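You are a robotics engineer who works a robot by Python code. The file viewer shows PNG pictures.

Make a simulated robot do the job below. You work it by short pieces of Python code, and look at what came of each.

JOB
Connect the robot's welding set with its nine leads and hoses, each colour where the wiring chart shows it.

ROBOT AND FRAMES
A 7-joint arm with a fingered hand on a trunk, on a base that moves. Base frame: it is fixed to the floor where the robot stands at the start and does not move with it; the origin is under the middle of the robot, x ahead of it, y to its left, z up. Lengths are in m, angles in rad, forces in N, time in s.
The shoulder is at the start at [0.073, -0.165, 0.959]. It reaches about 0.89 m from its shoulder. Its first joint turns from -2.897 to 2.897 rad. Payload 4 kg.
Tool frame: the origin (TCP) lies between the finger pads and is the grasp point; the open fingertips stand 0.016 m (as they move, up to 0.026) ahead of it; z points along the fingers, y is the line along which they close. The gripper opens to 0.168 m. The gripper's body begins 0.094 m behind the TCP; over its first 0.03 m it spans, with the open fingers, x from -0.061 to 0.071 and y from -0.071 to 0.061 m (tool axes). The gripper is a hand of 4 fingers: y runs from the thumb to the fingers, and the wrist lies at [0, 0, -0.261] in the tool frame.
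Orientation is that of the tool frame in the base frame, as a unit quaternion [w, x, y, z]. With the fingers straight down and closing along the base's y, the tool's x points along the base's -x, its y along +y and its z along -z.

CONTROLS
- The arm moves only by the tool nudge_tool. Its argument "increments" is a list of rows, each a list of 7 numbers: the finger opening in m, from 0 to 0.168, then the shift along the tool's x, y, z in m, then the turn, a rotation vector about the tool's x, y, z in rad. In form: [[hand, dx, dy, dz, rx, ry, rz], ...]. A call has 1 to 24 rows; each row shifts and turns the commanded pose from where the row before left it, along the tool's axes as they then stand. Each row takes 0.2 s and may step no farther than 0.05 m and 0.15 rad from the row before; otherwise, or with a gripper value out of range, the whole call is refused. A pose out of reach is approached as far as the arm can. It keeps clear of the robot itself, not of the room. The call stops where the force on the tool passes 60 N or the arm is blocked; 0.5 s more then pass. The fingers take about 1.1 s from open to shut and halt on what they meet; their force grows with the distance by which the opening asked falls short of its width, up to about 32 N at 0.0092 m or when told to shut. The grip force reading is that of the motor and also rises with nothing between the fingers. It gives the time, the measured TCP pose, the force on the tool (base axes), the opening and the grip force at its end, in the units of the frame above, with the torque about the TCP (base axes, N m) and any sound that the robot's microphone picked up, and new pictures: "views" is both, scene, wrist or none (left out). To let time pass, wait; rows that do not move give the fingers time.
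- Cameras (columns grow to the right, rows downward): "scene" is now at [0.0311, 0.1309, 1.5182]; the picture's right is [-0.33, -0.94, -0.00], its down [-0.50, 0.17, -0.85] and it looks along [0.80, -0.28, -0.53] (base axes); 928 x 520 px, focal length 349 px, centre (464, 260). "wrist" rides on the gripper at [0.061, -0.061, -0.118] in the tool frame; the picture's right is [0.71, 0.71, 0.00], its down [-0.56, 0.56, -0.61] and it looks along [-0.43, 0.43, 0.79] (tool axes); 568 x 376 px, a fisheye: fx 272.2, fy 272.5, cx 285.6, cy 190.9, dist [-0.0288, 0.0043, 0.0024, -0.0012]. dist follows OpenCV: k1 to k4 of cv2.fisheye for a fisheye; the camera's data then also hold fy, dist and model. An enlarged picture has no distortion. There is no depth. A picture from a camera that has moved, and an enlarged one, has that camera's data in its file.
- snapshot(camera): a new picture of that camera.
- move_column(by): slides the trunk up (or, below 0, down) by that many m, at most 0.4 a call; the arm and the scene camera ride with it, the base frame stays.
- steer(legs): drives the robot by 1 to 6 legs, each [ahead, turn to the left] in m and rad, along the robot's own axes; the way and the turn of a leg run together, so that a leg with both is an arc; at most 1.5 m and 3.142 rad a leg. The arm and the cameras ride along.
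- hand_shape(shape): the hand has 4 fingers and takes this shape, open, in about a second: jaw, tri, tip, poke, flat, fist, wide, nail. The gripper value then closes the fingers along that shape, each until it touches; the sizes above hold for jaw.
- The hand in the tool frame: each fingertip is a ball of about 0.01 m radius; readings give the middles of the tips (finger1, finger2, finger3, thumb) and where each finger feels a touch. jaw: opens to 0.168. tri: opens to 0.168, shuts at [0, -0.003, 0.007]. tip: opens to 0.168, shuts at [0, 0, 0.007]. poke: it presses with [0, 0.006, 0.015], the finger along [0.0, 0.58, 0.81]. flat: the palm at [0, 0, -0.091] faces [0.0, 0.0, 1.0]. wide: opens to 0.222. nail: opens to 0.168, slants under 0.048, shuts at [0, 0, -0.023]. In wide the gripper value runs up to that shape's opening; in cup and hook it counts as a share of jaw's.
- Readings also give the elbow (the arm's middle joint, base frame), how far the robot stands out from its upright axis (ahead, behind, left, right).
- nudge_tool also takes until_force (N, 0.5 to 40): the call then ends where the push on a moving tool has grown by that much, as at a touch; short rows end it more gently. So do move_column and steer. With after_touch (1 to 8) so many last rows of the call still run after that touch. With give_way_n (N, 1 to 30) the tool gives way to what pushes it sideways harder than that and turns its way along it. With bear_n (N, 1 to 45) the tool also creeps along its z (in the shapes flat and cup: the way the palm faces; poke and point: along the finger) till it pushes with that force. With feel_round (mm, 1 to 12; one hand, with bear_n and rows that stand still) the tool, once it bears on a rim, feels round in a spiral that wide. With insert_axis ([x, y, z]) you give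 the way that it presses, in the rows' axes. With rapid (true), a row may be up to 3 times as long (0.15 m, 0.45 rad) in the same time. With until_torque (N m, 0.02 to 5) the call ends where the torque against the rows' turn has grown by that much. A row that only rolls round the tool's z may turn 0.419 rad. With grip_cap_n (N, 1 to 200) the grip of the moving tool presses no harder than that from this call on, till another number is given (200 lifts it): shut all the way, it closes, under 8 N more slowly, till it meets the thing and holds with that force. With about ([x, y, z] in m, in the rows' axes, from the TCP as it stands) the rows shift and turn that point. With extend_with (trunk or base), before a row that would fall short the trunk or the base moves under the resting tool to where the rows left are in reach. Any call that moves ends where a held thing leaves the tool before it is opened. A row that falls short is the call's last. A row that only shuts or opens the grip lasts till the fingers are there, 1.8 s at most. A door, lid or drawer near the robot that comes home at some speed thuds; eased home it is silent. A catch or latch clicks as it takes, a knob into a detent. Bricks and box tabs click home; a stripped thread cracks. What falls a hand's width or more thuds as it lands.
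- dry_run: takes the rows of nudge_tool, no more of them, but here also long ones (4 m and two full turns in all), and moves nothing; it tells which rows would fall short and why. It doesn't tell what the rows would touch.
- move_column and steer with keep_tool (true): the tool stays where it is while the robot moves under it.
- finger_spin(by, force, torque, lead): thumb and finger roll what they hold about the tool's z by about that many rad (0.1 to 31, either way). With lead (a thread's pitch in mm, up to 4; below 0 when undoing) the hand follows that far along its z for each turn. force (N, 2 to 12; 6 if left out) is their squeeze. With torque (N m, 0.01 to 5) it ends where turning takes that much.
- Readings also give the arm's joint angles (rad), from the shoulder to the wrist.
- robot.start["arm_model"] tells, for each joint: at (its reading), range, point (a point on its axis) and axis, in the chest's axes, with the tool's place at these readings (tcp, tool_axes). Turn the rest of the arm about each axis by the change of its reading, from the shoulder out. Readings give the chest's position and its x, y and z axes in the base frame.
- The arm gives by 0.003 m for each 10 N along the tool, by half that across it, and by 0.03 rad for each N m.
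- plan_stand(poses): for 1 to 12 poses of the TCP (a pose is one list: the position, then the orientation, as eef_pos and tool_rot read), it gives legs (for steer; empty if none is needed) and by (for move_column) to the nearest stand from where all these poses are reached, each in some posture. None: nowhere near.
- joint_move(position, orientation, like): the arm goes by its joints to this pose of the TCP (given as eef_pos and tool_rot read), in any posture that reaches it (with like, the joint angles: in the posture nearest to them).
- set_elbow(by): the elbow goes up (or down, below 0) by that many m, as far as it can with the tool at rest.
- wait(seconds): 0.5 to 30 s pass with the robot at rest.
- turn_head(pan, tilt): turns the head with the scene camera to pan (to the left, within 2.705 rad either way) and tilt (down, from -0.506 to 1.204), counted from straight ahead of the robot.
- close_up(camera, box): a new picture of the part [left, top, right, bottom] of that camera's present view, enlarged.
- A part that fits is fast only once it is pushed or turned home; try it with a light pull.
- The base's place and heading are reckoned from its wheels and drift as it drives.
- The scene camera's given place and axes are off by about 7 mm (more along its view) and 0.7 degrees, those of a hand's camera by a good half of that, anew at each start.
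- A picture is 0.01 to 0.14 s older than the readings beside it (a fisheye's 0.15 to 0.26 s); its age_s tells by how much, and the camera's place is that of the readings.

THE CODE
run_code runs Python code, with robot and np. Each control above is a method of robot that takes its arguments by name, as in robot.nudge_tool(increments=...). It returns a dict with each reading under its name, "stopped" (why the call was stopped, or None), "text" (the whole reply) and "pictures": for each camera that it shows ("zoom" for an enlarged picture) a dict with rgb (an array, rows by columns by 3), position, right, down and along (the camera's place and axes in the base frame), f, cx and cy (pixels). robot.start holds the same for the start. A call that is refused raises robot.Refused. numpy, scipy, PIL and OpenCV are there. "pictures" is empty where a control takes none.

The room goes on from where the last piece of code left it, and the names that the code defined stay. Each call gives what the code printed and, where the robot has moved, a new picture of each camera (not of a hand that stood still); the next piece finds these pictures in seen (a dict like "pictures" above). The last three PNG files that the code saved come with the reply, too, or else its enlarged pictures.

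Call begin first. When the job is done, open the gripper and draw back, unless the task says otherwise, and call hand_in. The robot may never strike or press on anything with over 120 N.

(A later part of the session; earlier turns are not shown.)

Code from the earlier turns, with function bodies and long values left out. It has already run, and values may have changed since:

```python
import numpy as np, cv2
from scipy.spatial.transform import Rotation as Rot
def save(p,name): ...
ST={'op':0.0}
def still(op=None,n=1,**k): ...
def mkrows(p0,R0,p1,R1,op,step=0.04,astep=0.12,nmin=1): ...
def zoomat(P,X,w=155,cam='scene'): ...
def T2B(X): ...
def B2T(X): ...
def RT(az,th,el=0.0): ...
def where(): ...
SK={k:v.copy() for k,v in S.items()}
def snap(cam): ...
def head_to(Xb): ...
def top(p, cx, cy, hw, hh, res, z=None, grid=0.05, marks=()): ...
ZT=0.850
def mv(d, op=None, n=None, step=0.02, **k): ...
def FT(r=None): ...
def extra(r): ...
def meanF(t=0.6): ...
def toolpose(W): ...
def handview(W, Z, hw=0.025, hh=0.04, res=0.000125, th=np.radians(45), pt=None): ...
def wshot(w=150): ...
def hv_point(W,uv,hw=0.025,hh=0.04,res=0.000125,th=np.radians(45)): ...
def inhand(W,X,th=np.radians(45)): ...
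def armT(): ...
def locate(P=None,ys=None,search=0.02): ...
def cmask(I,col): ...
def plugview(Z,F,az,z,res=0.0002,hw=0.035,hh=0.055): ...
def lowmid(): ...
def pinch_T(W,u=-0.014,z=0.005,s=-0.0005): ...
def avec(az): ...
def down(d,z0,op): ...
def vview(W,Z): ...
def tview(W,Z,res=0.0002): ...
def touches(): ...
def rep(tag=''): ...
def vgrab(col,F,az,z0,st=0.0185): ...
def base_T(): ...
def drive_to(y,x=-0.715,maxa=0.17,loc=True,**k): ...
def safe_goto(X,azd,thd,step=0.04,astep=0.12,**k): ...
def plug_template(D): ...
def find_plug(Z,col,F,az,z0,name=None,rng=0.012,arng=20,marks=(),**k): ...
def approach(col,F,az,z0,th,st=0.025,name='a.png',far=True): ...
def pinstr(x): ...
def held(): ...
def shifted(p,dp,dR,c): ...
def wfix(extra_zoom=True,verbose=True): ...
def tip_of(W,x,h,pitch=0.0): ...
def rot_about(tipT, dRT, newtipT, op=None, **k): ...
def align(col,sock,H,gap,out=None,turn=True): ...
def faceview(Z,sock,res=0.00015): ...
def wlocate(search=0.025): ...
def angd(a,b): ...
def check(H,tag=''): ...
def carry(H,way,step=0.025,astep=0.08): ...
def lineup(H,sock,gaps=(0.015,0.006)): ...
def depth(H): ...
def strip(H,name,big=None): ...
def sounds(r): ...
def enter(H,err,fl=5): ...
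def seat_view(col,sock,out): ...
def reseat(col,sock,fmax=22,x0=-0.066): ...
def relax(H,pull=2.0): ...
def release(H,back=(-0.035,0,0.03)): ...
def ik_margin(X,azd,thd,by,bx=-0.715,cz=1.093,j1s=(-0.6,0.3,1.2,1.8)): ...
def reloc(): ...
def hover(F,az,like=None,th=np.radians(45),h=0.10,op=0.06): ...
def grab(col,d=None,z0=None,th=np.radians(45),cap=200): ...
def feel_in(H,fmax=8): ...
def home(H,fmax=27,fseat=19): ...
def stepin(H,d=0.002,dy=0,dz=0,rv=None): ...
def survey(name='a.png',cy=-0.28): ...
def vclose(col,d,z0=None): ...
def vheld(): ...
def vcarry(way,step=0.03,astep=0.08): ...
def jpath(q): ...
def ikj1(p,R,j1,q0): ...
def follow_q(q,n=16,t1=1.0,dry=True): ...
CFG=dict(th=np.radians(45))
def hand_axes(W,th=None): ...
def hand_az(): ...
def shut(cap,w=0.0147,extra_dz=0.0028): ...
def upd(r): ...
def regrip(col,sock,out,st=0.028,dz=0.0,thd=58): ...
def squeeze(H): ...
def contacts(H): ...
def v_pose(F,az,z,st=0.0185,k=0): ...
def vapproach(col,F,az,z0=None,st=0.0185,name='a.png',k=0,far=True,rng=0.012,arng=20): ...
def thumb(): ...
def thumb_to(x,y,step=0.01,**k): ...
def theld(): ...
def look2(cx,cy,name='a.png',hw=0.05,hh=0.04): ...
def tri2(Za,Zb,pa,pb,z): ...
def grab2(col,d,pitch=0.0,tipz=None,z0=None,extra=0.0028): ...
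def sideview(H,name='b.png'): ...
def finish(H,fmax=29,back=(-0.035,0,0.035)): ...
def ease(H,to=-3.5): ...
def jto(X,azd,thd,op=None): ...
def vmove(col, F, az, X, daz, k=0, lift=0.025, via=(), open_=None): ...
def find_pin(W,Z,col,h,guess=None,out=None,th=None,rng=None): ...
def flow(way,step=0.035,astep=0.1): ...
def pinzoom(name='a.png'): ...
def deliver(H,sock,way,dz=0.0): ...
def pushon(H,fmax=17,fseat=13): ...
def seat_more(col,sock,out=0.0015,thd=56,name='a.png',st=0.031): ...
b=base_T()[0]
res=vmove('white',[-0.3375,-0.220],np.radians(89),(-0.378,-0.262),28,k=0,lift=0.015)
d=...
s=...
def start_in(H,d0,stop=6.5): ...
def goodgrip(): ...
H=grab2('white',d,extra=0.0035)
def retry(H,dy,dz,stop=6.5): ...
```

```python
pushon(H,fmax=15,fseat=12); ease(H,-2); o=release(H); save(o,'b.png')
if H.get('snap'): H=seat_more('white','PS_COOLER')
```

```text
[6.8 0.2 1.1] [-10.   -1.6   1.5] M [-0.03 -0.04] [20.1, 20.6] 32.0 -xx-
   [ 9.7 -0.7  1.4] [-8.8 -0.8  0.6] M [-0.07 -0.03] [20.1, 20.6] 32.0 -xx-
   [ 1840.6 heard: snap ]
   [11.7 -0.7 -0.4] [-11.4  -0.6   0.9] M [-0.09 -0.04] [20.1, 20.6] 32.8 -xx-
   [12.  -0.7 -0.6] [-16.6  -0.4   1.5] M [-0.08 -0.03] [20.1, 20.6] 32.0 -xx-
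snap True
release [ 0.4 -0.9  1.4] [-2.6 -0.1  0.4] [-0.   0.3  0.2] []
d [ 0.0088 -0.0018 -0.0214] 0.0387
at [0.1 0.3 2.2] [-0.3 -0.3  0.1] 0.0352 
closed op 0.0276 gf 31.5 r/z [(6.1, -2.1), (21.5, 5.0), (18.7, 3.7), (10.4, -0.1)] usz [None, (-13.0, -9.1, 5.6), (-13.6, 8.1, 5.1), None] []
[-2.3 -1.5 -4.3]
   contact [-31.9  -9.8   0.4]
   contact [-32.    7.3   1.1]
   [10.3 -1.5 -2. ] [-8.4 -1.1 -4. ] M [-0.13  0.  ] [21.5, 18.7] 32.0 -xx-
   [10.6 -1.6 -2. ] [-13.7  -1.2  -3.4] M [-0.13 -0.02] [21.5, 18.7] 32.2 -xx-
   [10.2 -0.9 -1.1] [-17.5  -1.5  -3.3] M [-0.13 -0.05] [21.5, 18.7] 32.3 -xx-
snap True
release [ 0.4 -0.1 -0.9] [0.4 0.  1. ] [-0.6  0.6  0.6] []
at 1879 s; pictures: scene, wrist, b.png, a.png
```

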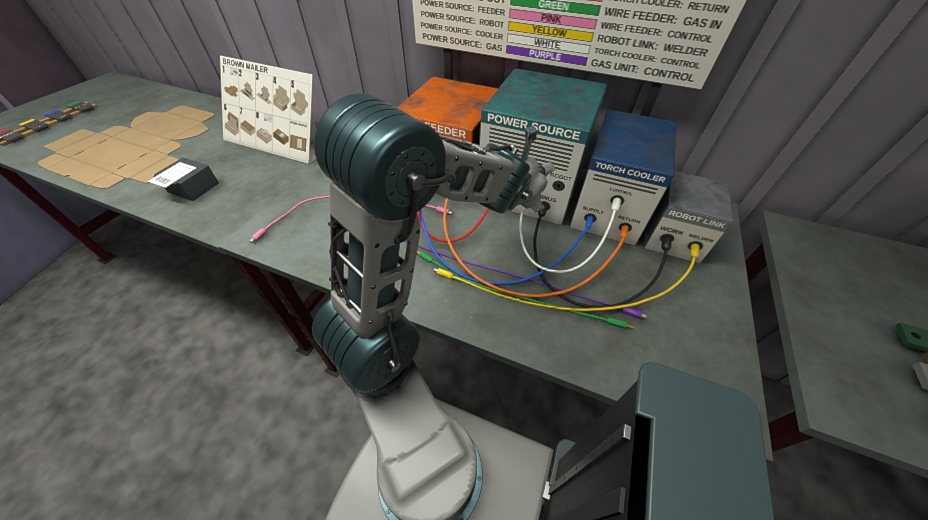

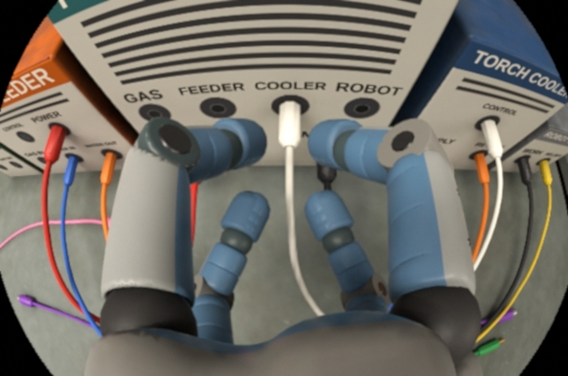

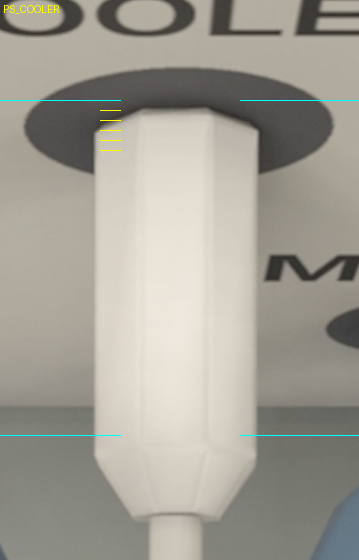

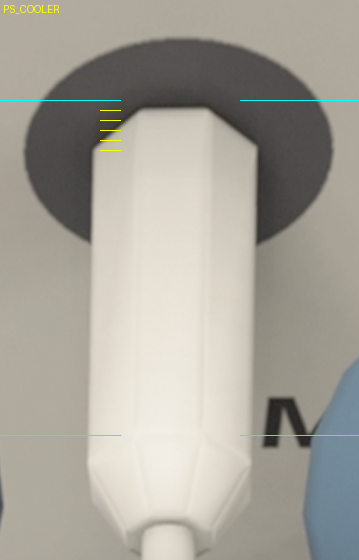

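```python
r=safe_goto([-0.17,-0.36,1.06],10,40,op=0.05); r=safe_goto([-0.275,-0.25,0.94],45,0); r=upd(robot.hand_shape(shape='poke')); ST['op']=r['opening']
thumb_to(-0.2755,-0.252); mv([0,0,ZT+0.032-thumb()[2]]); r=mv([0,0,-0.011],n=8,until_force=1.5); print(thumb()-[0,0,ZT],'stopped in row' in r['text'])
t=thumb(); mv([-0.016,0,ZT+0.0165-t[2]],n=3); print(FT().round(1)); mv([-0.012,0,-0.003],n=2); thumb_to(-0.335,-0.256,step=0.008); print(FT().round(1)); mv([0.004,0,0],n=1); mv([0,0,0.08],n=3)
r=upd(robot.hand_shape(shape='jaw')); ST['op']=r['opening']
r=safe_goto([-0.33,-0.24,0.98],90,34,op=0.11); still(n=1)
W=snap('wrist'); Z1=zoomat(W,T2B([-0.31,-0.24,0.857]),300,'wrist'); save(top(Z1,-0.31,-0.25,0.12,0.10,0.0003,z=ZT+0.008,grid=0.02),'a.png')
```

```text
[-0.2776 -0.2493  0.0237] True
[5.2 1.2 8.6]
[0.5 1.  1.1]
at 1896 s; pictures: scene, wrist, a.png
```

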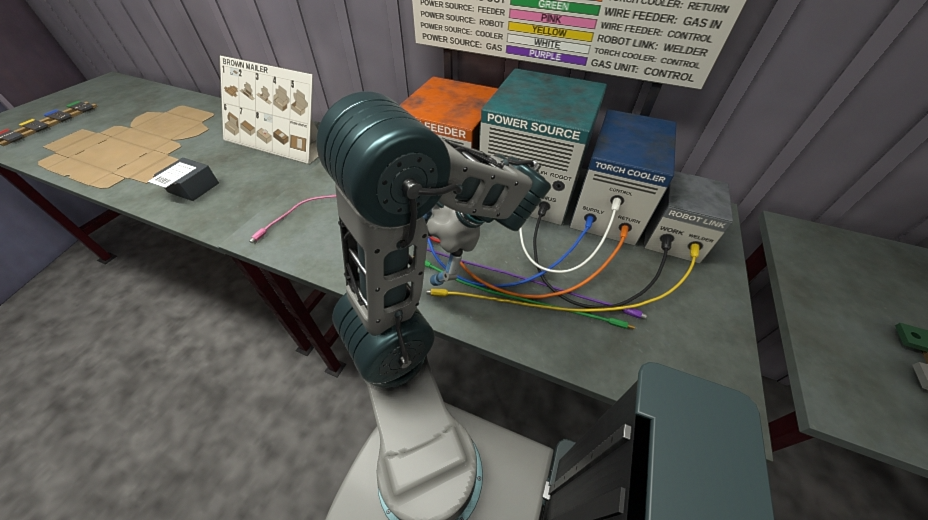

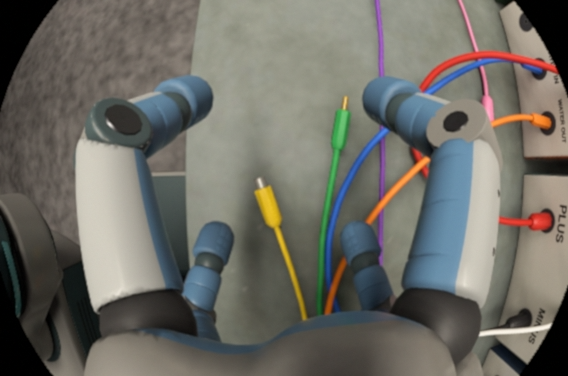

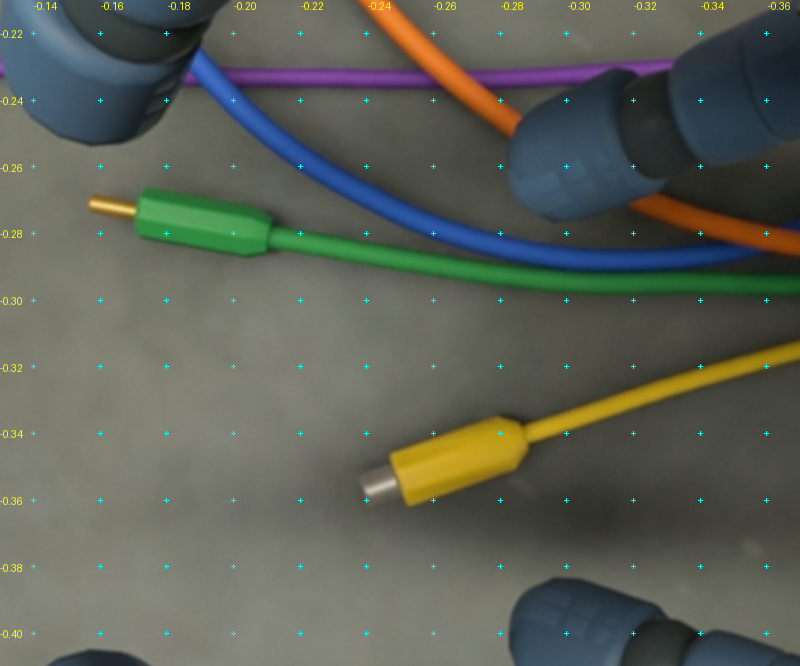

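```python
F,az,d=approach('yellow',[-0.3535,-0.250],np.radians(109),ZT,np.radians(34),st=0.029,far=True,name='c.png')
H=grab2('yellow',d,extra=0.0035); mv([0,0,0.025],n=2); rep('lift')
def hfix(H):
    t=touches(); up=np.mean([x[0]*np.sin(CFG['th'])-x[2]*np.cos(CFG['th']) for x in t[1:3]])/1000
    h2=up-0.0048; print('h',round(H['h'],4),'by contacts',round(h2,4)); H['h']=0.3*H['h']+0.7*h2
if goodgrip():
    hfix(H)
    d0=deliver(H,'PS_ROBOT',[([-0.32,-0.31,0.97],82),([-0.24,-0.39,1.02],45),([-0.14,-0.445,1.015],8)])
    dd=start_in(H,d0)
pinzoom(); strip(H,'b.png')
```

```text
far [-0.3532 -0.2484  0.8583] 109.7 {'score': np.float64(1.05)}
near [-0.3525 -0.2485  0.8583] 109.7 {'score': np.float64(1.05)} d [-0.0006  0.0006 -0.028 ]
down [0.0125 0.0126]
shut op 0.0309 gf 32.3 r/z [(2.6, -5.6), (20.6, 3.9), (20.6, 3.9), (12.3, -1.4)] usz [None, (-15.3, -9.1, 3.1), (-14.1, 8.6, 5.3), None] []
tips h 0.0134 h -0.0152 a 34.1 s -0.7 yaw -0.0 sc 0.986 0.81 F [ 0.4 -0.4  1.5]
lift op 0.0309 gf 32.3 r/z [(2.6, -5.6), (20.6, 3.9), (20.6, 3.9), (12.3, -1.4)] usz [None, (-14.6, -8.1, 4.9), (-14.0, 8.1, 4.7), None] []
h -0.0152 by contacts -0.0167
arrived op 0.0309 gf 32.1 r/z [(1.9, -5.2), (20.6, 3.9), (20.6, 3.9), (12.3, -1.4)] usz [None, (-13.8, -8.8, 5.4), (-15.1, 8.4, 4.4), None] []
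wfix ['PS_FEEDER', 'PS_GAS', 'PS_ROBOT'] dp [-0.9  2.4  0.2] dr [4.6 1.4 3.4] res 0.27
 pin a 34.6 s -0.9 yaw -0.1 sc 1.000 sc 0.94 tip-sock mm [-22.2   1.4  -2.9] axis [ 1.     0.001 -0.007] seen
wfix [] dp [0. 0. 0.] dr [0. 0. 0.] res None
 pin a 34.5 s -0.8 yaw -0.3 sc 1.000 sc 0.85 tip-sock mm [-7.6 -4.  -0.2] axis [ 1.    -0.003 -0.003] NOT SEEN
enter [3.3 2.  1.2] [-1.1 -0.1  0. ] []
 op 0.0309 gf 32.1 r/z [(1.9, -5.2), (20.6, 3.9), (18.9, 4.1), (12.3, -1.4)] usz [None, (-14.1, -7.9, 5.2), (-15.1, 8.3, 5.3), None] []
   contact [-40.8  -4.3   5.5]
   contact [-41.7  11.9   4.9]
   [3.5 1.7 1.2] [-3.7  0.4  0.4] M [-0.01  0.05] [20.6, 18.9] 32.2 -xx-
   [3.7 1.9 1.2] [-7.9 -0.1  0.3] M [-0.01  0.08] [20.6, 18.9] 31.8 -xx-
at 1933 s; pictures: scene, wrist, c.png, a.png, b.png
```

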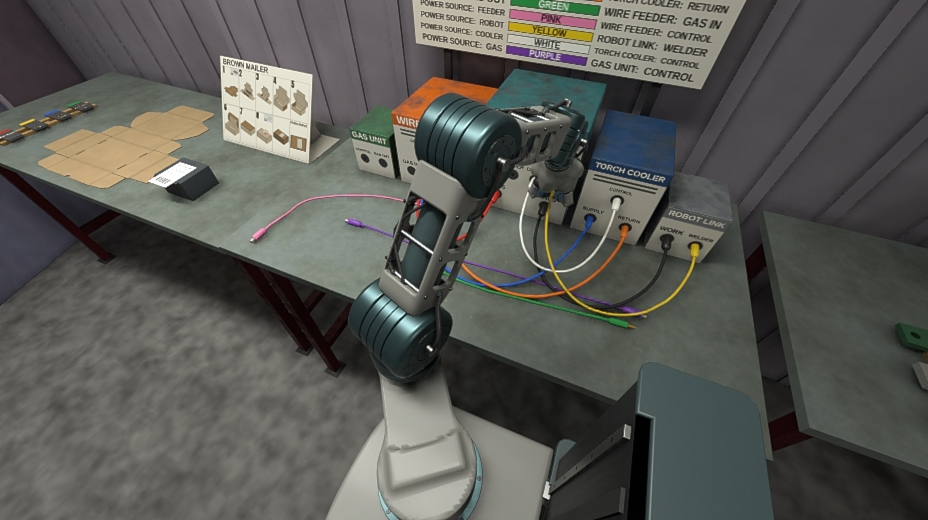

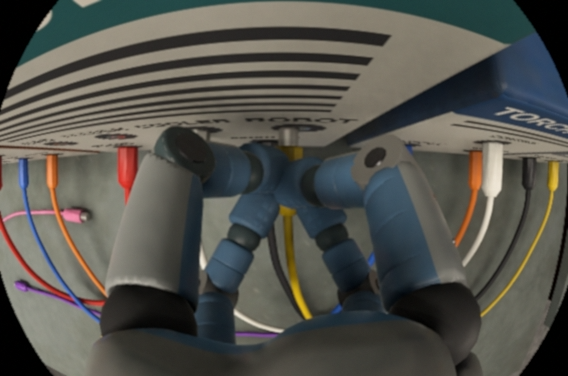

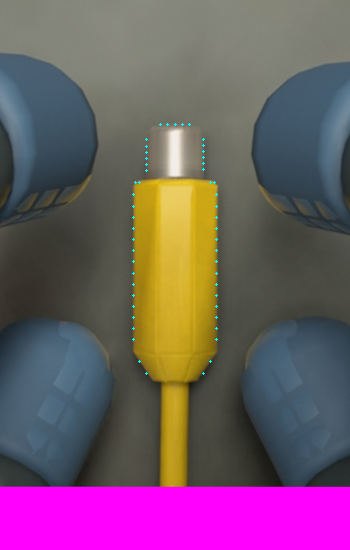

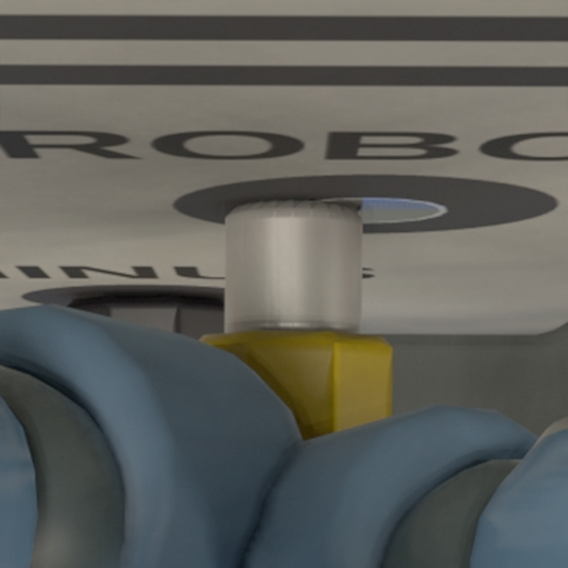

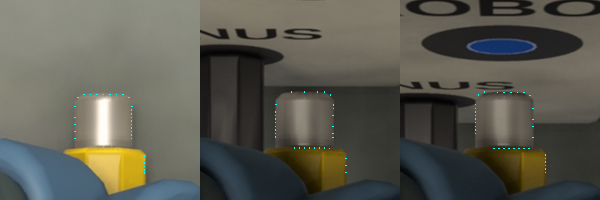

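```python
s='''
def retry(H,dy,dz,stop=6.5):
    F_=meanF(0.5); d0=depth(H)/1000; stepin(H,F_[0]/2000-0.002); d1=depth(H)/1000
    stepin(H,0.0,dy-(d1[1]-d0[1])*0.5,dz); H['tip']=H['tip']-[d0[0]-0.0003,depth(H)[1]/1000,depth(H)[2]/1000]
    return start_in(H,0,stop)
def deliver(H,sock,way,dz=0.0):
    thd=np.degrees(CFG['th']); S=SK[sock]; X=[-H['x'][0]-0.024,S[1]-H['x'][1],S[2]-H['h']]
    r=flow([(w[0],w[1],thd) for w in way]+[(X,0,thd)]); rep('arrived')
    if r is None or not held(): return False
    tip,err,dR,W,Z=align(H['col'],sock,H,0.013,H['L']); tt=ST['R'].T@(T2B(tip)-ST['p'])
    if np.linalg.norm(Rot.from_matrix(dR).as_rotvec())<0.03: dR=np.eye(3)
    rot_about(tip,dR,tip+err+[0,0,dz])
    W,Z,ks=wfix(); x,sc=find_pin(W,Z,H['col'],H['h'],H['x'],out=H['L']); H['x']=x
    tip=tip_of(W,x,H['h'])[0] if sock in ks else B2T(ST['p']+ST['R']@tt)
    err=S-tip; err[2]+=dz; print(' pin',pinstr(x),'tip-sock',((tip-S)*1000).round(1),sock in ks)
    H.update(tip=tip-[0,0,dz],pS=ST['p'].copy(),sock=sock,Z=Z)
    if not held(): return False
    d0=enter(H,err,fl=2.5); rep(); contacts(H); return d0
'''
open('h44.py','w').write(s); exec(s)
dd=retry(H,-0.006,-0.0003); pinzoom()
```

```text
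[1.5 0.5 0.8] [ 0.1  0.  -0.4] M [-0.03  0.02] [20.6, 18.9] 31.9 -xx-
   [ 2.1 -2.6  0.5] [-0.1  0.4 -0.2] M [-0.04 -0.01] [20.6, 18.9] 32.1 -xx-
   [-0.8 -1.  -0.4] [-0.3  0.1 -0.4] M [-0.04  0.01] [20.6, 18.9] 32.1 -xx-
   [ 1.8 -0.7 -0.4] [-1.7 -0.6  0.1] M [-0.01 -0.01] [20.6, 18.9] 32.3 -xx-
   [ 3.1 -0.5  0.8] [-4.  -0.4  0.1] M [0.02 0.01] [20.6, 18.9] 31.8 -xx-
   [ 4.8 -0.5 -0.1] [-4.7 -0.1  0.1] M [-0.04 -0.  ] [20.6, 18.9] 31.9 -xx-
   [ 4.2 -0.4  0.3] [-7.  -0.3  0.4] M [-0.04  0.01] [20.6, 18.9] 32.1 -xx-
at 1946 s; pictures: scene, wrist, a.png
```

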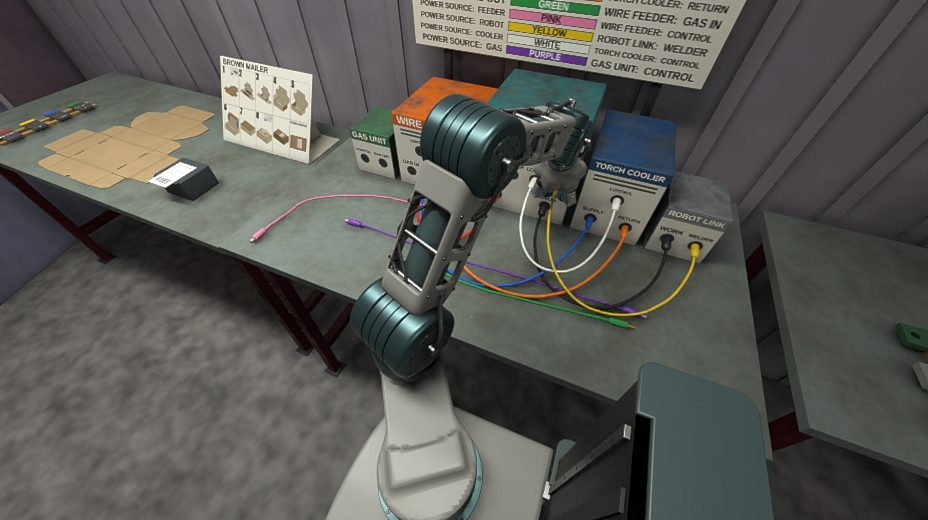

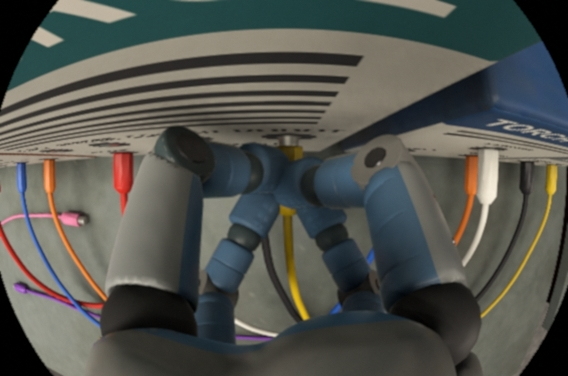

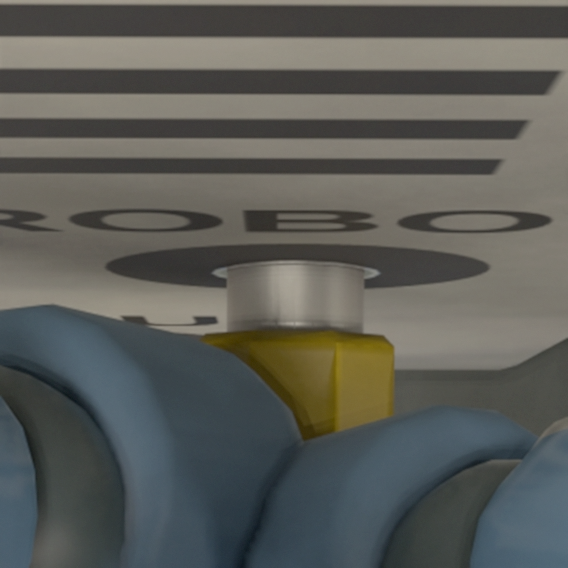

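```python
pushon(H,fmax=18,fseat=15); ease(H,-2); o=release(H); save(o,'a.png')
r=safe_goto([-0.2,-0.40,1.10],0,35,op=0.05)
```

```text
[ 6.5 -0.6  0.3] [-9.2  0.3  0.8] M [-0.06 -0.01] [20.6, 18.9] 32.0 -xx-
   [ 9.4 -0.9  0.9] [-9.6 -0.4  0.4] M [-0.07  0.  ] [20.6, 18.9] 31.6 -xx-
   [ 1951.2 heard: snap ]
   [10.1 -1.4 -0.5] [-9.8 -0.3  1.1] M [-0.04 -0.01] [20.6, 18.9] 32.3 -xx-
   [10.6 -1.4 -0.1] [-15.2  -0.7   1.9] M [-0.01  0.01] [20.6, 18.9] 31.6 -xx-
snap True
   !! STOPPED stopped in row 2: the held thing left the tool; the commanded pose is now the measured one
   ! stopped in row 2: the held thing left the tool; the commanded pose is now the measured one
release [-1.5 -0.5  2.3] [-0.9 -0.9  1.4] [-0.7  0.1 -0.9] []
at 1962 s; pictures: scene, wrist, a.png
```

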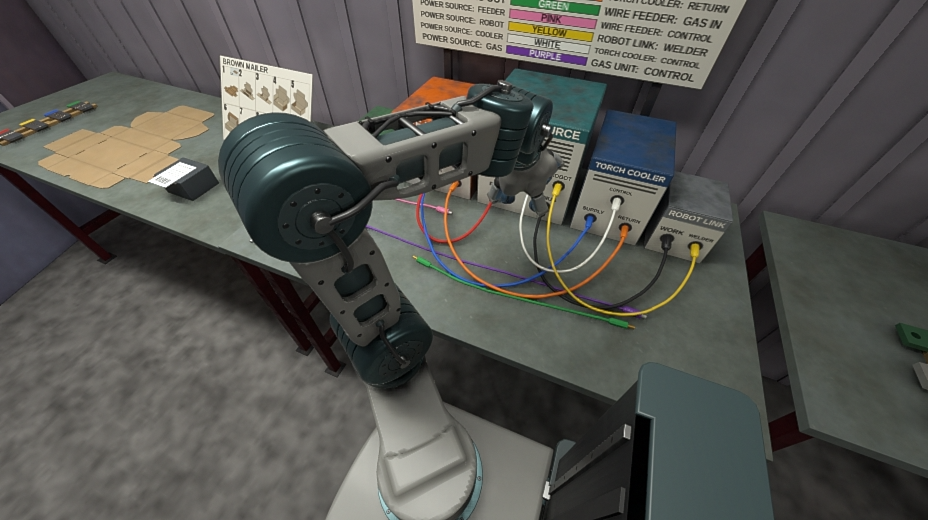

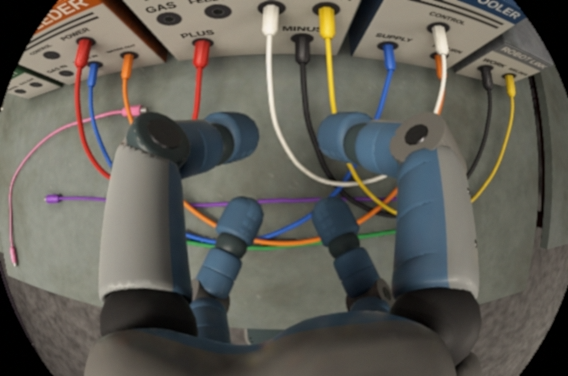

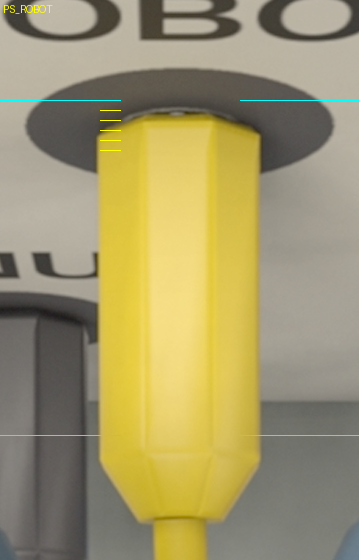

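```python
r=safe_goto([-0.11,-0.445,1.05],0,52)
H=seat_more('yellow','PS_ROBOT',out=0.001)
r=safe_goto([-0.2,-0.40,1.10],0,35,op=0.05)
```

```text
d [ 0.0102 -0.0027 -0.0239] 0.0365
at [ 1.4 -3.5  0.8] [-3.3 -1.  -0.2] 0.0347 
closed op 0.0273 gf 32.0 r/z [(5.0, -1.9), (18.8, 4.9), (20.1, 4.9), (11.3, -0.1)] usz [None, (-13.6, -7.4, 5.2), (-14.1, 7.4, 4.4), None] []
[-1.1  0.3 -2.9]
   contact [-27.7  -9.    0.3]
   contact [-29.    6.5  -1.1]
   [12.3  0.6  1.2] [-5.9  0.2 -2.4] M [-0.03  0.01] [18.8, 20.1] 32.0 -xx-
   [13.4  0.1 -0.3] [-10.1   0.4  -2.3] M [-0.06 -0.03] [18.8, 20.1] 32.2 -xx-
   [13.6  0.2 -1. ] [-15.1   1.1  -1.9] M [-0.06 -0.05] [18.8, 20.1] 31.9 -xx-
   [13.8  0.2 -1.1] [-20.1   1.5  -0.7] M [-0.09 -0.1 ] [18.8, 20.1] 32.1 -xx-
snap True
release [0.8 0.5 1.5] [0.4 0.7 0. ] [-0.2  0.1 -0.3] []
at 1993 s; pictures: scene, wrist, a.png
```

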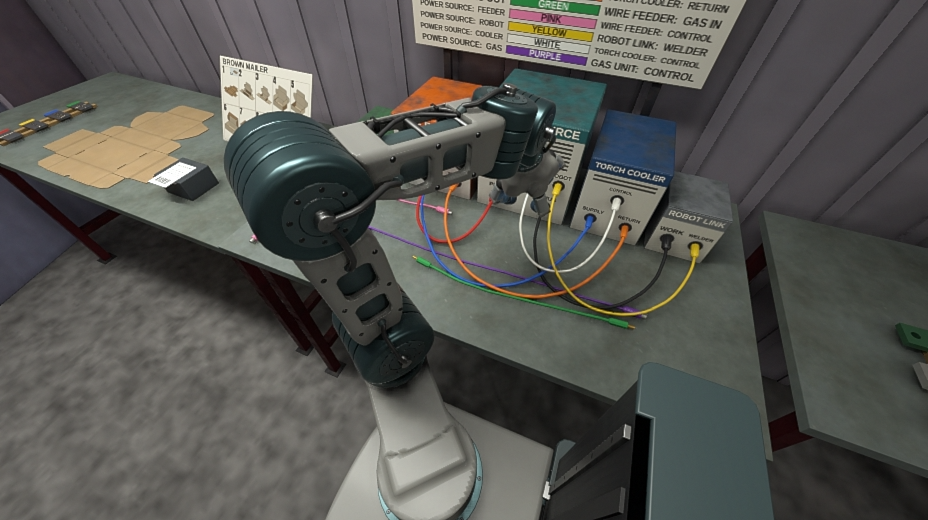

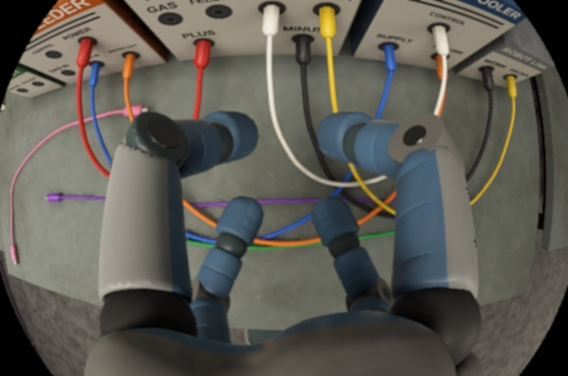

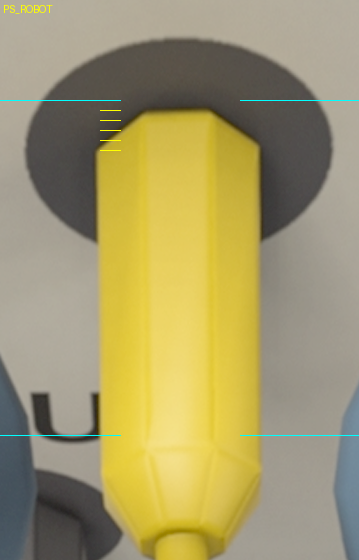

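```python
r=safe_goto([-0.24,-0.42,1.10],20,25,op=0.05)
drive_to(-0.02,x=-0.70,loc=False); W=wlocate(0.028); where()
b=base_T()[0]
for X,a_,t_ in (([-0.39,0.25,0.87],185,0),([-0.36,0.38,1.0],140,15),([-0.40,0.46,1.13],115,30),([-0.40,0.36,1.28],90,45),([-0.36,0.15,1.36],30,50),([-0.37,-0.05,1.33],-30,45),([-0.38,-0.25,1.2],-70,30),([-0.39,-0.35,1.0],-85,10)):
    print(X,a_,t_,ik_margin(X,a_,t_,b[1],bx=b[0]))
P=head_to(T2B([-0.25,-0.1,0.85])); save(top(P,-0.22,-0.1,0.5,0.25,0.001),'a.png')
```

```text
wlocate 13 6 rms 0.00013 shift [-0.001  -0.0022  0.    ] 0.0011 base (array([-0.6989, -0.0044]), np.float64(1.5780746106833343))
tcp T [-0.2462  0.0565  1.1013] zaxis [ 0.394  0.142 -0.908] q [0.949, 1.398, -0.195, 1.958, -0.819, 1.028, 2.018] F [-0.3 -0.6  0.8] op 0.05 0.1 chestT [-0.699 -0.004  1.088]
[-0.39, 0.25, 0.87] 185 0 (array([-0.53,  1.97,  0.53,  1.8 , -0.  ,  0.81, -0.74]), np.float64(0.38))
[-0.36, 0.38, 1.0] 140 15 (array([ 1.71, -0.96,  0.3 ,  1.7 , -0.59,  1.08,  1.26]), np.float64(0.87))
[-0.4, 0.46, 1.13] 115 30 (array([ 1.64, -0.88,  0.23,  1.42, -1.07,  1.01,  2.22]), np.float64(0.4))
[-0.4, 0.36, 1.28] 90 45 (array([ 1.87, -0.83, -0.12,  1.36, -1.39,  0.9 ,  2.82]), np.float64(0.08))
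[-0.36, 0.15, 1.36] 30 50 (array([ 1.29, -0.25, -0.82,  1.52,  0.68,  1.57,  1.68]), np.float64(0.44))
[-0.37, -0.05, 1.33] -30 45 (array([ 1.39,  0.66, -0.78,  1.63,  0.5 ,  1.5 ,  1.89]), np.float64(0.51))
[-0.38, -0.25, 1.2] -70 30 (array([ 1.5 ,  1.01, -0.34,  1.77,  0.37,  1.17,  2.26]), np.float64(0.74))
[-0.39, -0.35, 1.0] -85 10 (array([1.03, 1.74, 0.65, 1.13, 0.13, 1.19, 2.51]), np.float64(0.49))
at 1998 s; pictures: scene, wrist, a.png
```

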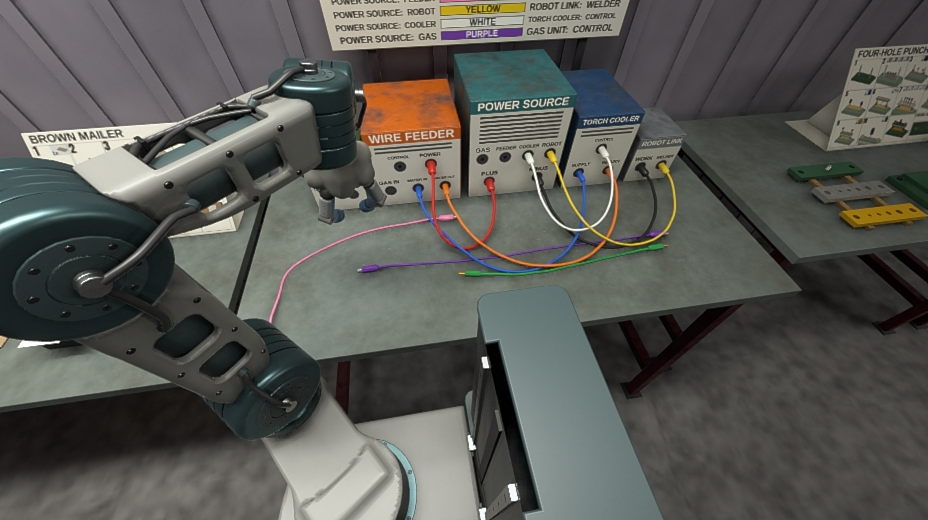

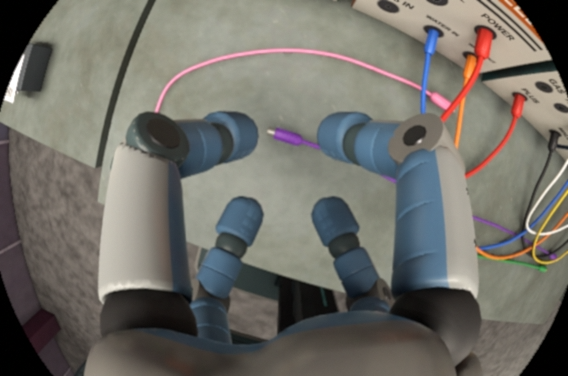

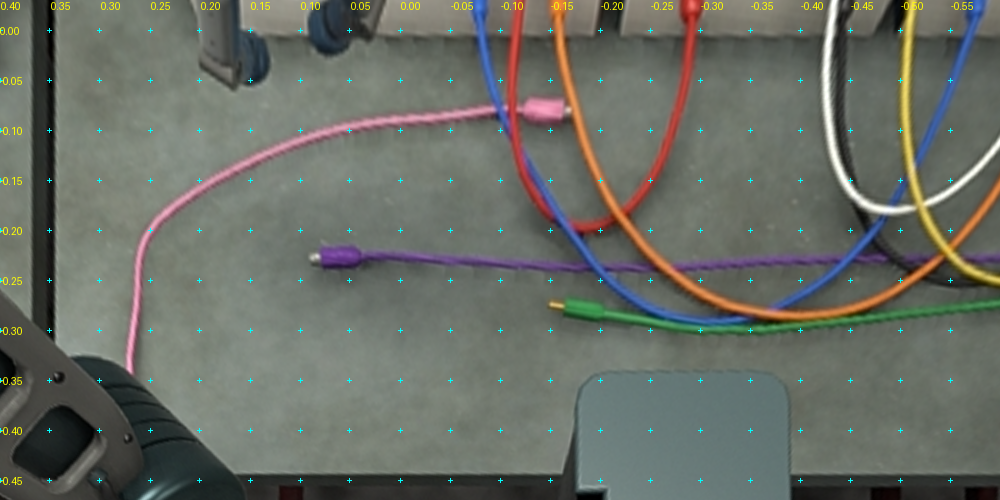

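```python
r=safe_goto([-0.33,0.22,1.02],100,5); r=safe_goto([-0.385,0.268,0.96],175,0); where()
F,az,d=vapproach('pink',[-0.403,0.272],np.radians(175),far=False,rng=0.02,arng=16); where()
def dry(way):
    p0,R0=ST['p'].copy(),ST['R'].copy(); rows=[]
    for X,a_,t_ in way:
        p1,R1=T2B(X),RT(np.radians(a_),np.radians(t_)); rows+=mkrows(p0,R0,p1,R1,ST['op'],0.1,0.35); p0,R0=p1,R1
    print(len(rows),robot.dry_run(increments=rows[:24])['text'].split('\n')[0][:400])
way=[([-0.36,0.36,1.0],140,12),([-0.40,0.46,1.12],115,22),([-0.38,0.36,1.26],85,30),([-0.36,0.18,1.34],30,42),([-0.37,-0.03,1.31],-30,40),([-0.38,-0.22,1.18],-70,28),([-0.39,-0.33,1.0],-85,10)]
dry(way)
```

```text
tcp T [-0.3828  0.2695  0.9613] zaxis [ 0.004  0.005 -1.   ] q [0.543, 0.74, -0.201, 2.37, -0.002, 0.967, -0.401] F [ 0.7 -0.3  0. ] op 0.05 0.1 chestT [-0.698 -0.005  1.089]
v [-0.3816  0.2739  0.8583] 178.7 {'score': np.float64(0.87)} d [ 0.0215  0.0021 -0.0364]
tcp T [-0.3854  0.2693  0.9006] zaxis [-0.002 -0.004 -1.   ] q [0.546, 0.726, -0.045, 2.466, 0.003, 0.723, -0.393] F [ 0.3 -0.3 -1.1] op 0.0524 0.1 chestT [-0.698 -0.005  1.089]
18 would fall short: row 6, 7, 8 (row 6: joint 5 at its end (1 is at the shoulder); short by 0.083 m and 0.262 rad; another posture of the arm reaches the last pose; with extend_with the robot looks for a place from which the rows are in reach)
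at 2005 s; pictures: scene, wrist, a.png
```

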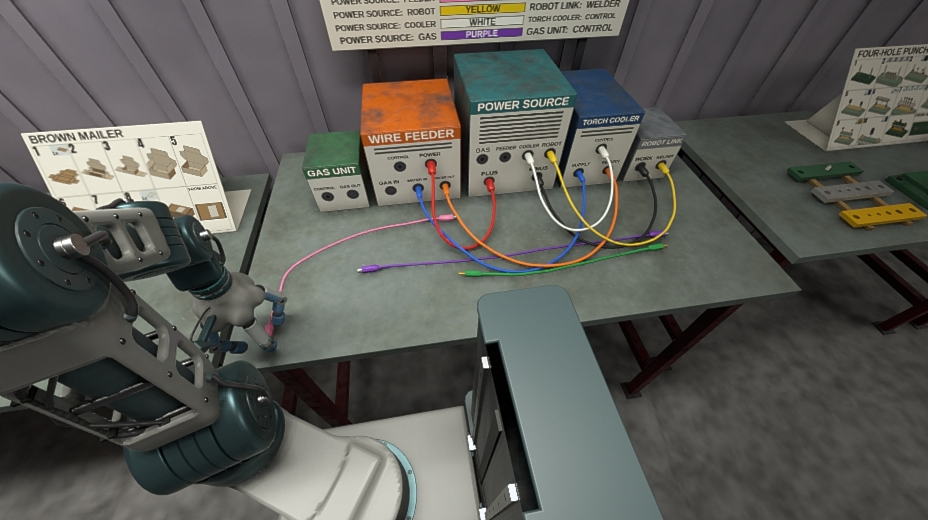

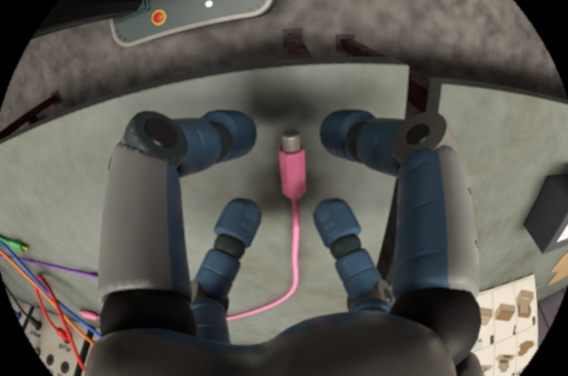

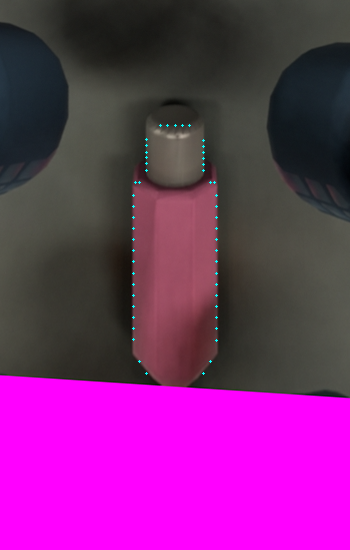

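```python
tail=[([-0.34,0.15,1.33],15,50),([-0.37,-0.03,1.29],-30,42),([-0.38,-0.22,1.17],-70,28),([-0.39,-0.33,1.0],-85,10)]
for mid in ([([-0.36,0.36,1.0],135,12),([-0.38,0.47,1.10],90,30),([-0.34,0.38,1.24],50,45)],
            [([-0.36,0.36,1.0],130,15),([-0.38,0.47,1.10],80,35),([-0.33,0.37,1.24],40,50)],
            [([-0.36,0.36,1.0],120,15),([-0.36,0.47,1.10],65,35),([-0.32,0.36,1.24],30,50)]):
    dry(mid+tail)
```

```text
21 every row is in reach
21 every row is in reach
20 every row is in reach
at 2005 s; pictures: scene, wrist
```

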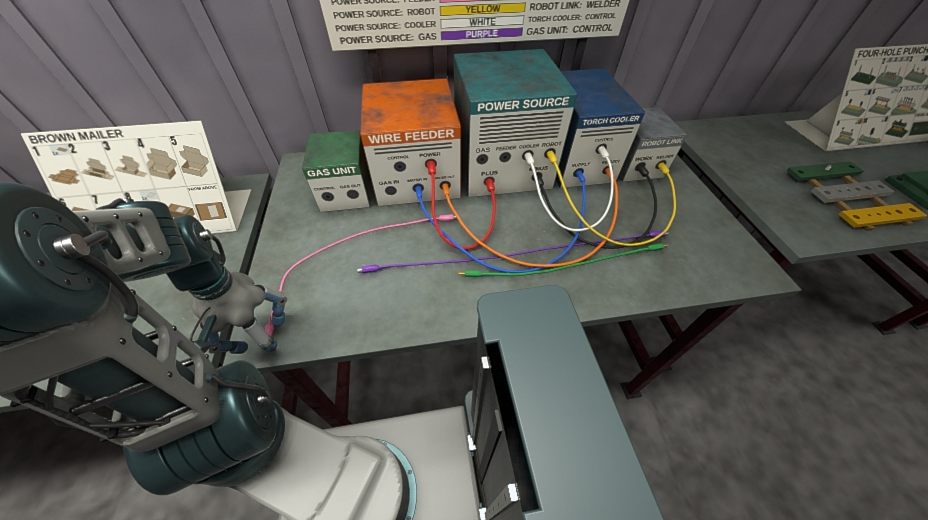

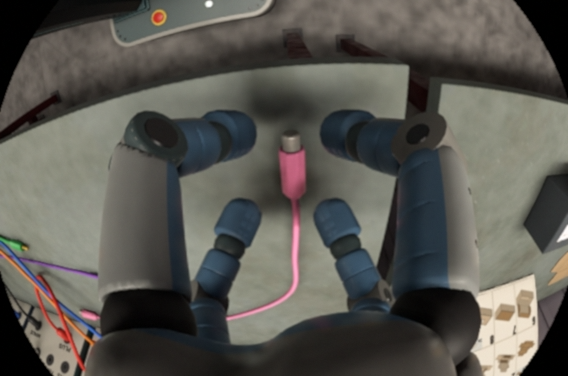

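```python
vclose('pink',d)
if vheld():
    mv([0,0,0.02],n=2); r=flow([([-0.35,0.36,1.0],135,12),([-0.38,0.47,1.10],90,30)],step=0.025); rep(); print(FT().round(1))
P=snap('scene'); save(top(P,-0.22,0.05,0.4,0.25,0.001),'a.png')
```

```text
tips [0.0104 0.0111 0.0108 0.0106]
vshut op 0.0246 gf 32.2 r/z [(17.2, 4.6), (21.4, 6.0), (16.0, 5.3), (12.8, 1.4)] usz [(11.6, -9.1, 4.0), (-13.0, -9.3, 6.5), (-10.5, 4.7, 5.4), (9.3, 7.4, 3.9)] []
 op 0.0245 gf 31.6 r/z [(17.2, 4.6), (21.4, 6.0), (16.0, 4.3), (12.8, 1.4)] usz [(11.8, -9.1, 4.5), (-13.2, -10.0, 5.3), (-10.9, 4.9, 4.9), (10.3, 7.1, 4.7)] []
[ 0.2  0.4 -0.4]
at 2016 s; pictures: scene, wrist, a.png
```

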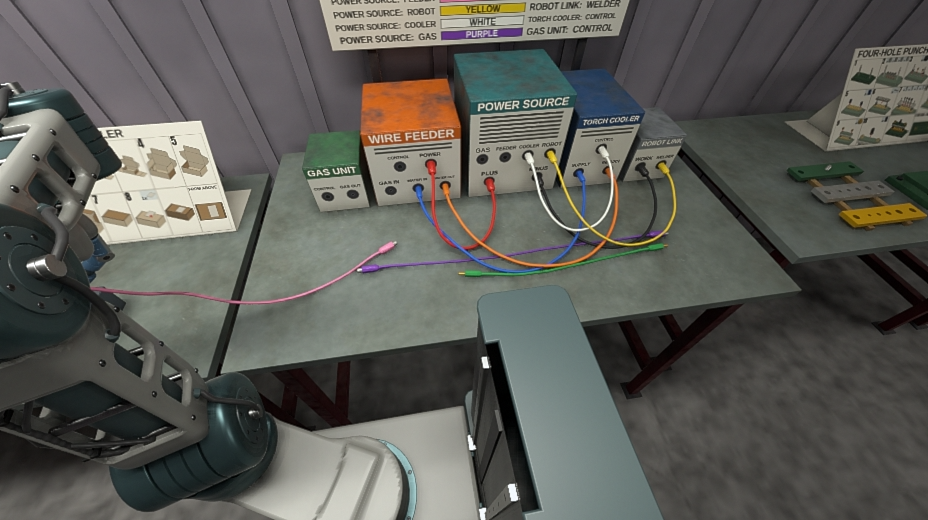

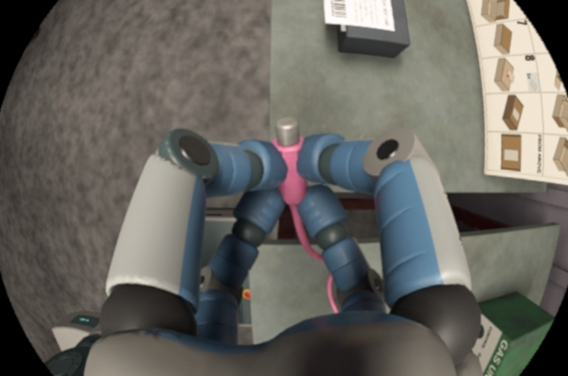

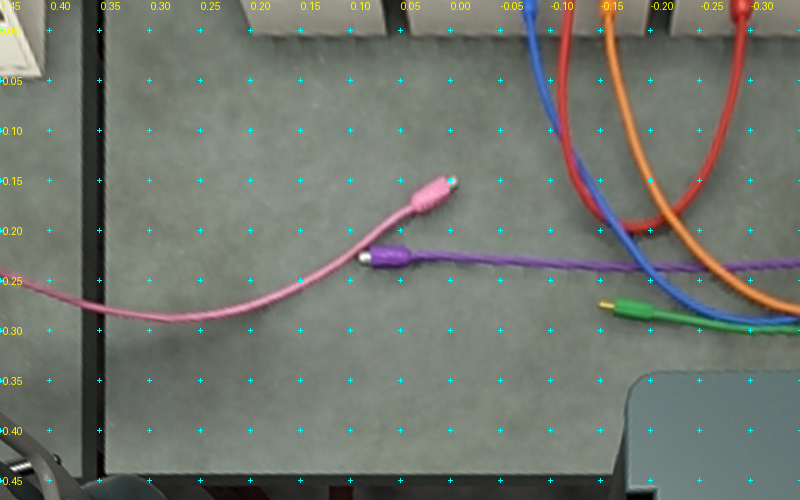

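```python
cands=[[([-0.38,0.42,1.25],60,45),([-0.38,0.30,1.40],35,62),([-0.38,0.17,1.48],10,72),([-0.38,0.03,1.44],-20,62),([-0.38,-0.10,1.33],-50,45),([-0.385,-0.24,1.18],-72,28),([-0.39,-0.33,1.03],-85,12)],
       [([-0.36,0.42,1.25],55,48),([-0.35,0.30,1.40],30,65),([-0.35,0.17,1.47],10,75),([-0.36,0.03,1.42],-20,62),([-0.38,-0.10,1.32],-50,45),([-0.385,-0.24,1.18],-72,28),([-0.39,-0.33,1.03],-85,12)]]
for w in cands: dry(w)
```

```text
15 every row is in reach
14 every row is in reach
at 2016 s; pictures: scene, wrist
```

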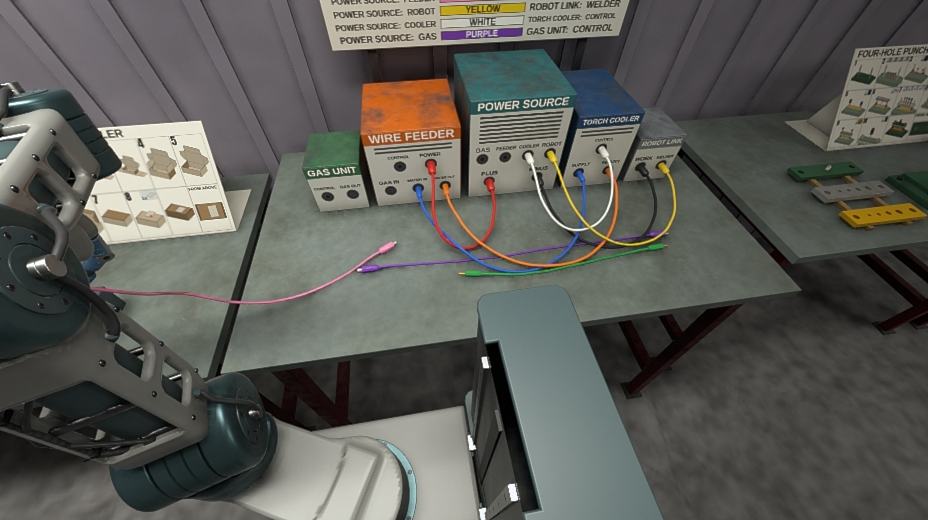

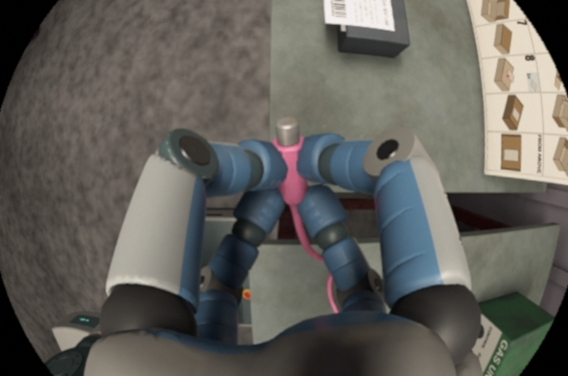

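```python
w=cands[1]; r=flow(w[:3],step=0.025,astep=0.08); rep(); where(); print(armT())
P=snap('scene'); save(top(P,-0.22,0.05,0.4,0.25,0.001),'a.png')
```

```text
op 0.0245 gf 32.3 r/z [(17.2, 4.6), (21.4, 6.0), (14.8, 5.0), (12.8, 1.4)] usz [(11.9, -8.9, 5.3), (-13.6, -10.0, 5.4), (-10.6, 5.1, 5.0), (10.5, 7.3, 6.5)] []
tcp T [-0.3508  0.1694  1.4742] zaxis [ 0.95   0.168 -0.264] q [1.276, 0.232, -0.869, 1.435, -0.332, 1.255, 2.648] F [-0.6  0.4 -0.1] op 0.0245 32.3 chestT [-0.698 -0.005  1.089]
[[-0.54   0.104  1.009]
 [-0.717  0.092  1.286]
 [-0.634  0.098  1.484]
 [-0.598  0.125  1.544]]
at 2022 s; pictures: scene, wrist, a.png
```

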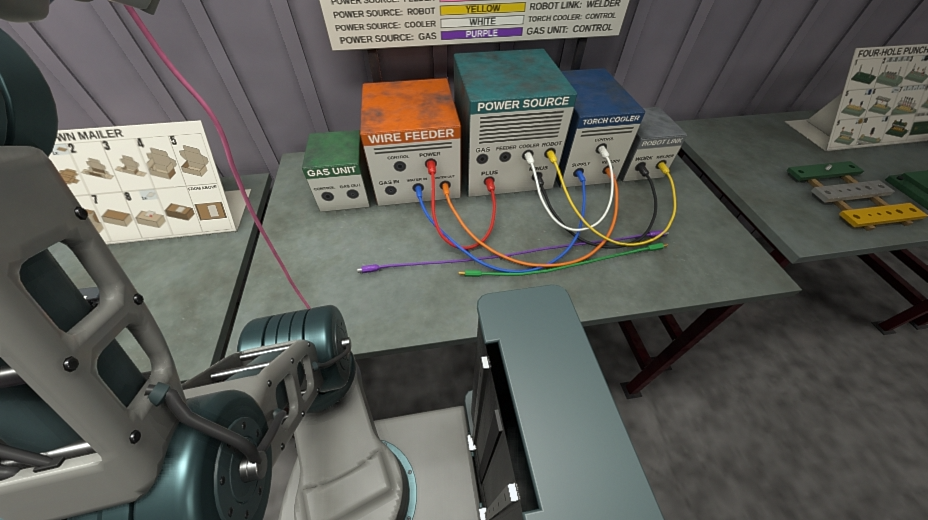

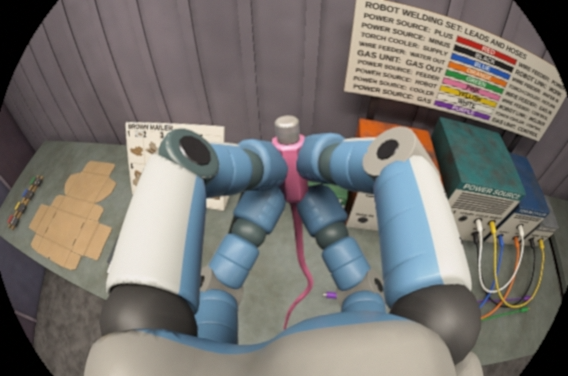

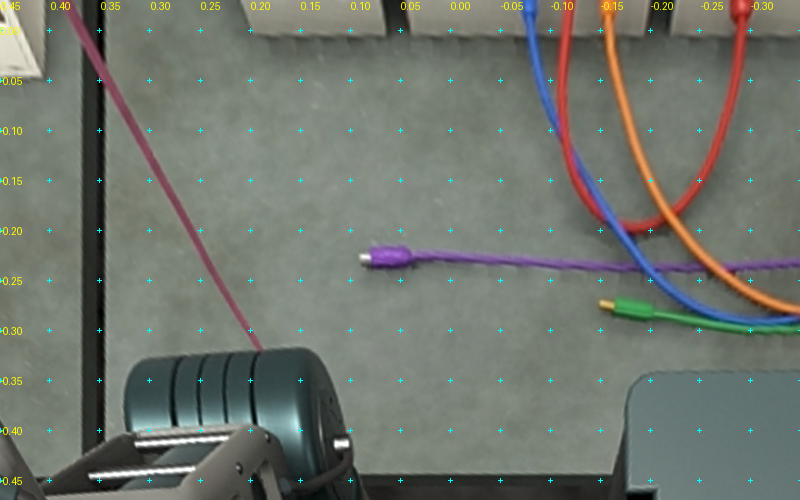

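```python
r=flow([([-0.36,0.03,1.42],-20,62),([-0.375,-0.10,1.32],-50,45),([-0.38,-0.24,1.17],-72,28),([-0.38,-0.33,1.0],-85,10)],step=0.025,astep=0.1); rep(); where()
P=snap('scene'); save(top(P,-0.25,-0.05,0.4,0.25,0.001),'a.png')
```

```text
op 0.0242 gf 31.9 r/z [(17.2, 4.6), (21.4, 6.0), (14.8, 5.0), (12.8, 1.4)] usz [(12.2, -10.0, 5.4), (-11.7, -9.3, 6.7), (-9.3, 5.4, 5.2), (11.2, 7.2, 7.5)] []
tcp T [-0.3774 -0.3321  1.    ] zaxis [ 0.019 -0.172 -0.985] q [1.494, 1.234, 0.279, 1.67, 0.105, 1.023, 2.599] F [-0.8 -0.6 -0.8] op 0.0242 31.9 chestT [-0.698 -0.005  1.089]
at 2029 s; pictures: scene, wrist, a.png
```

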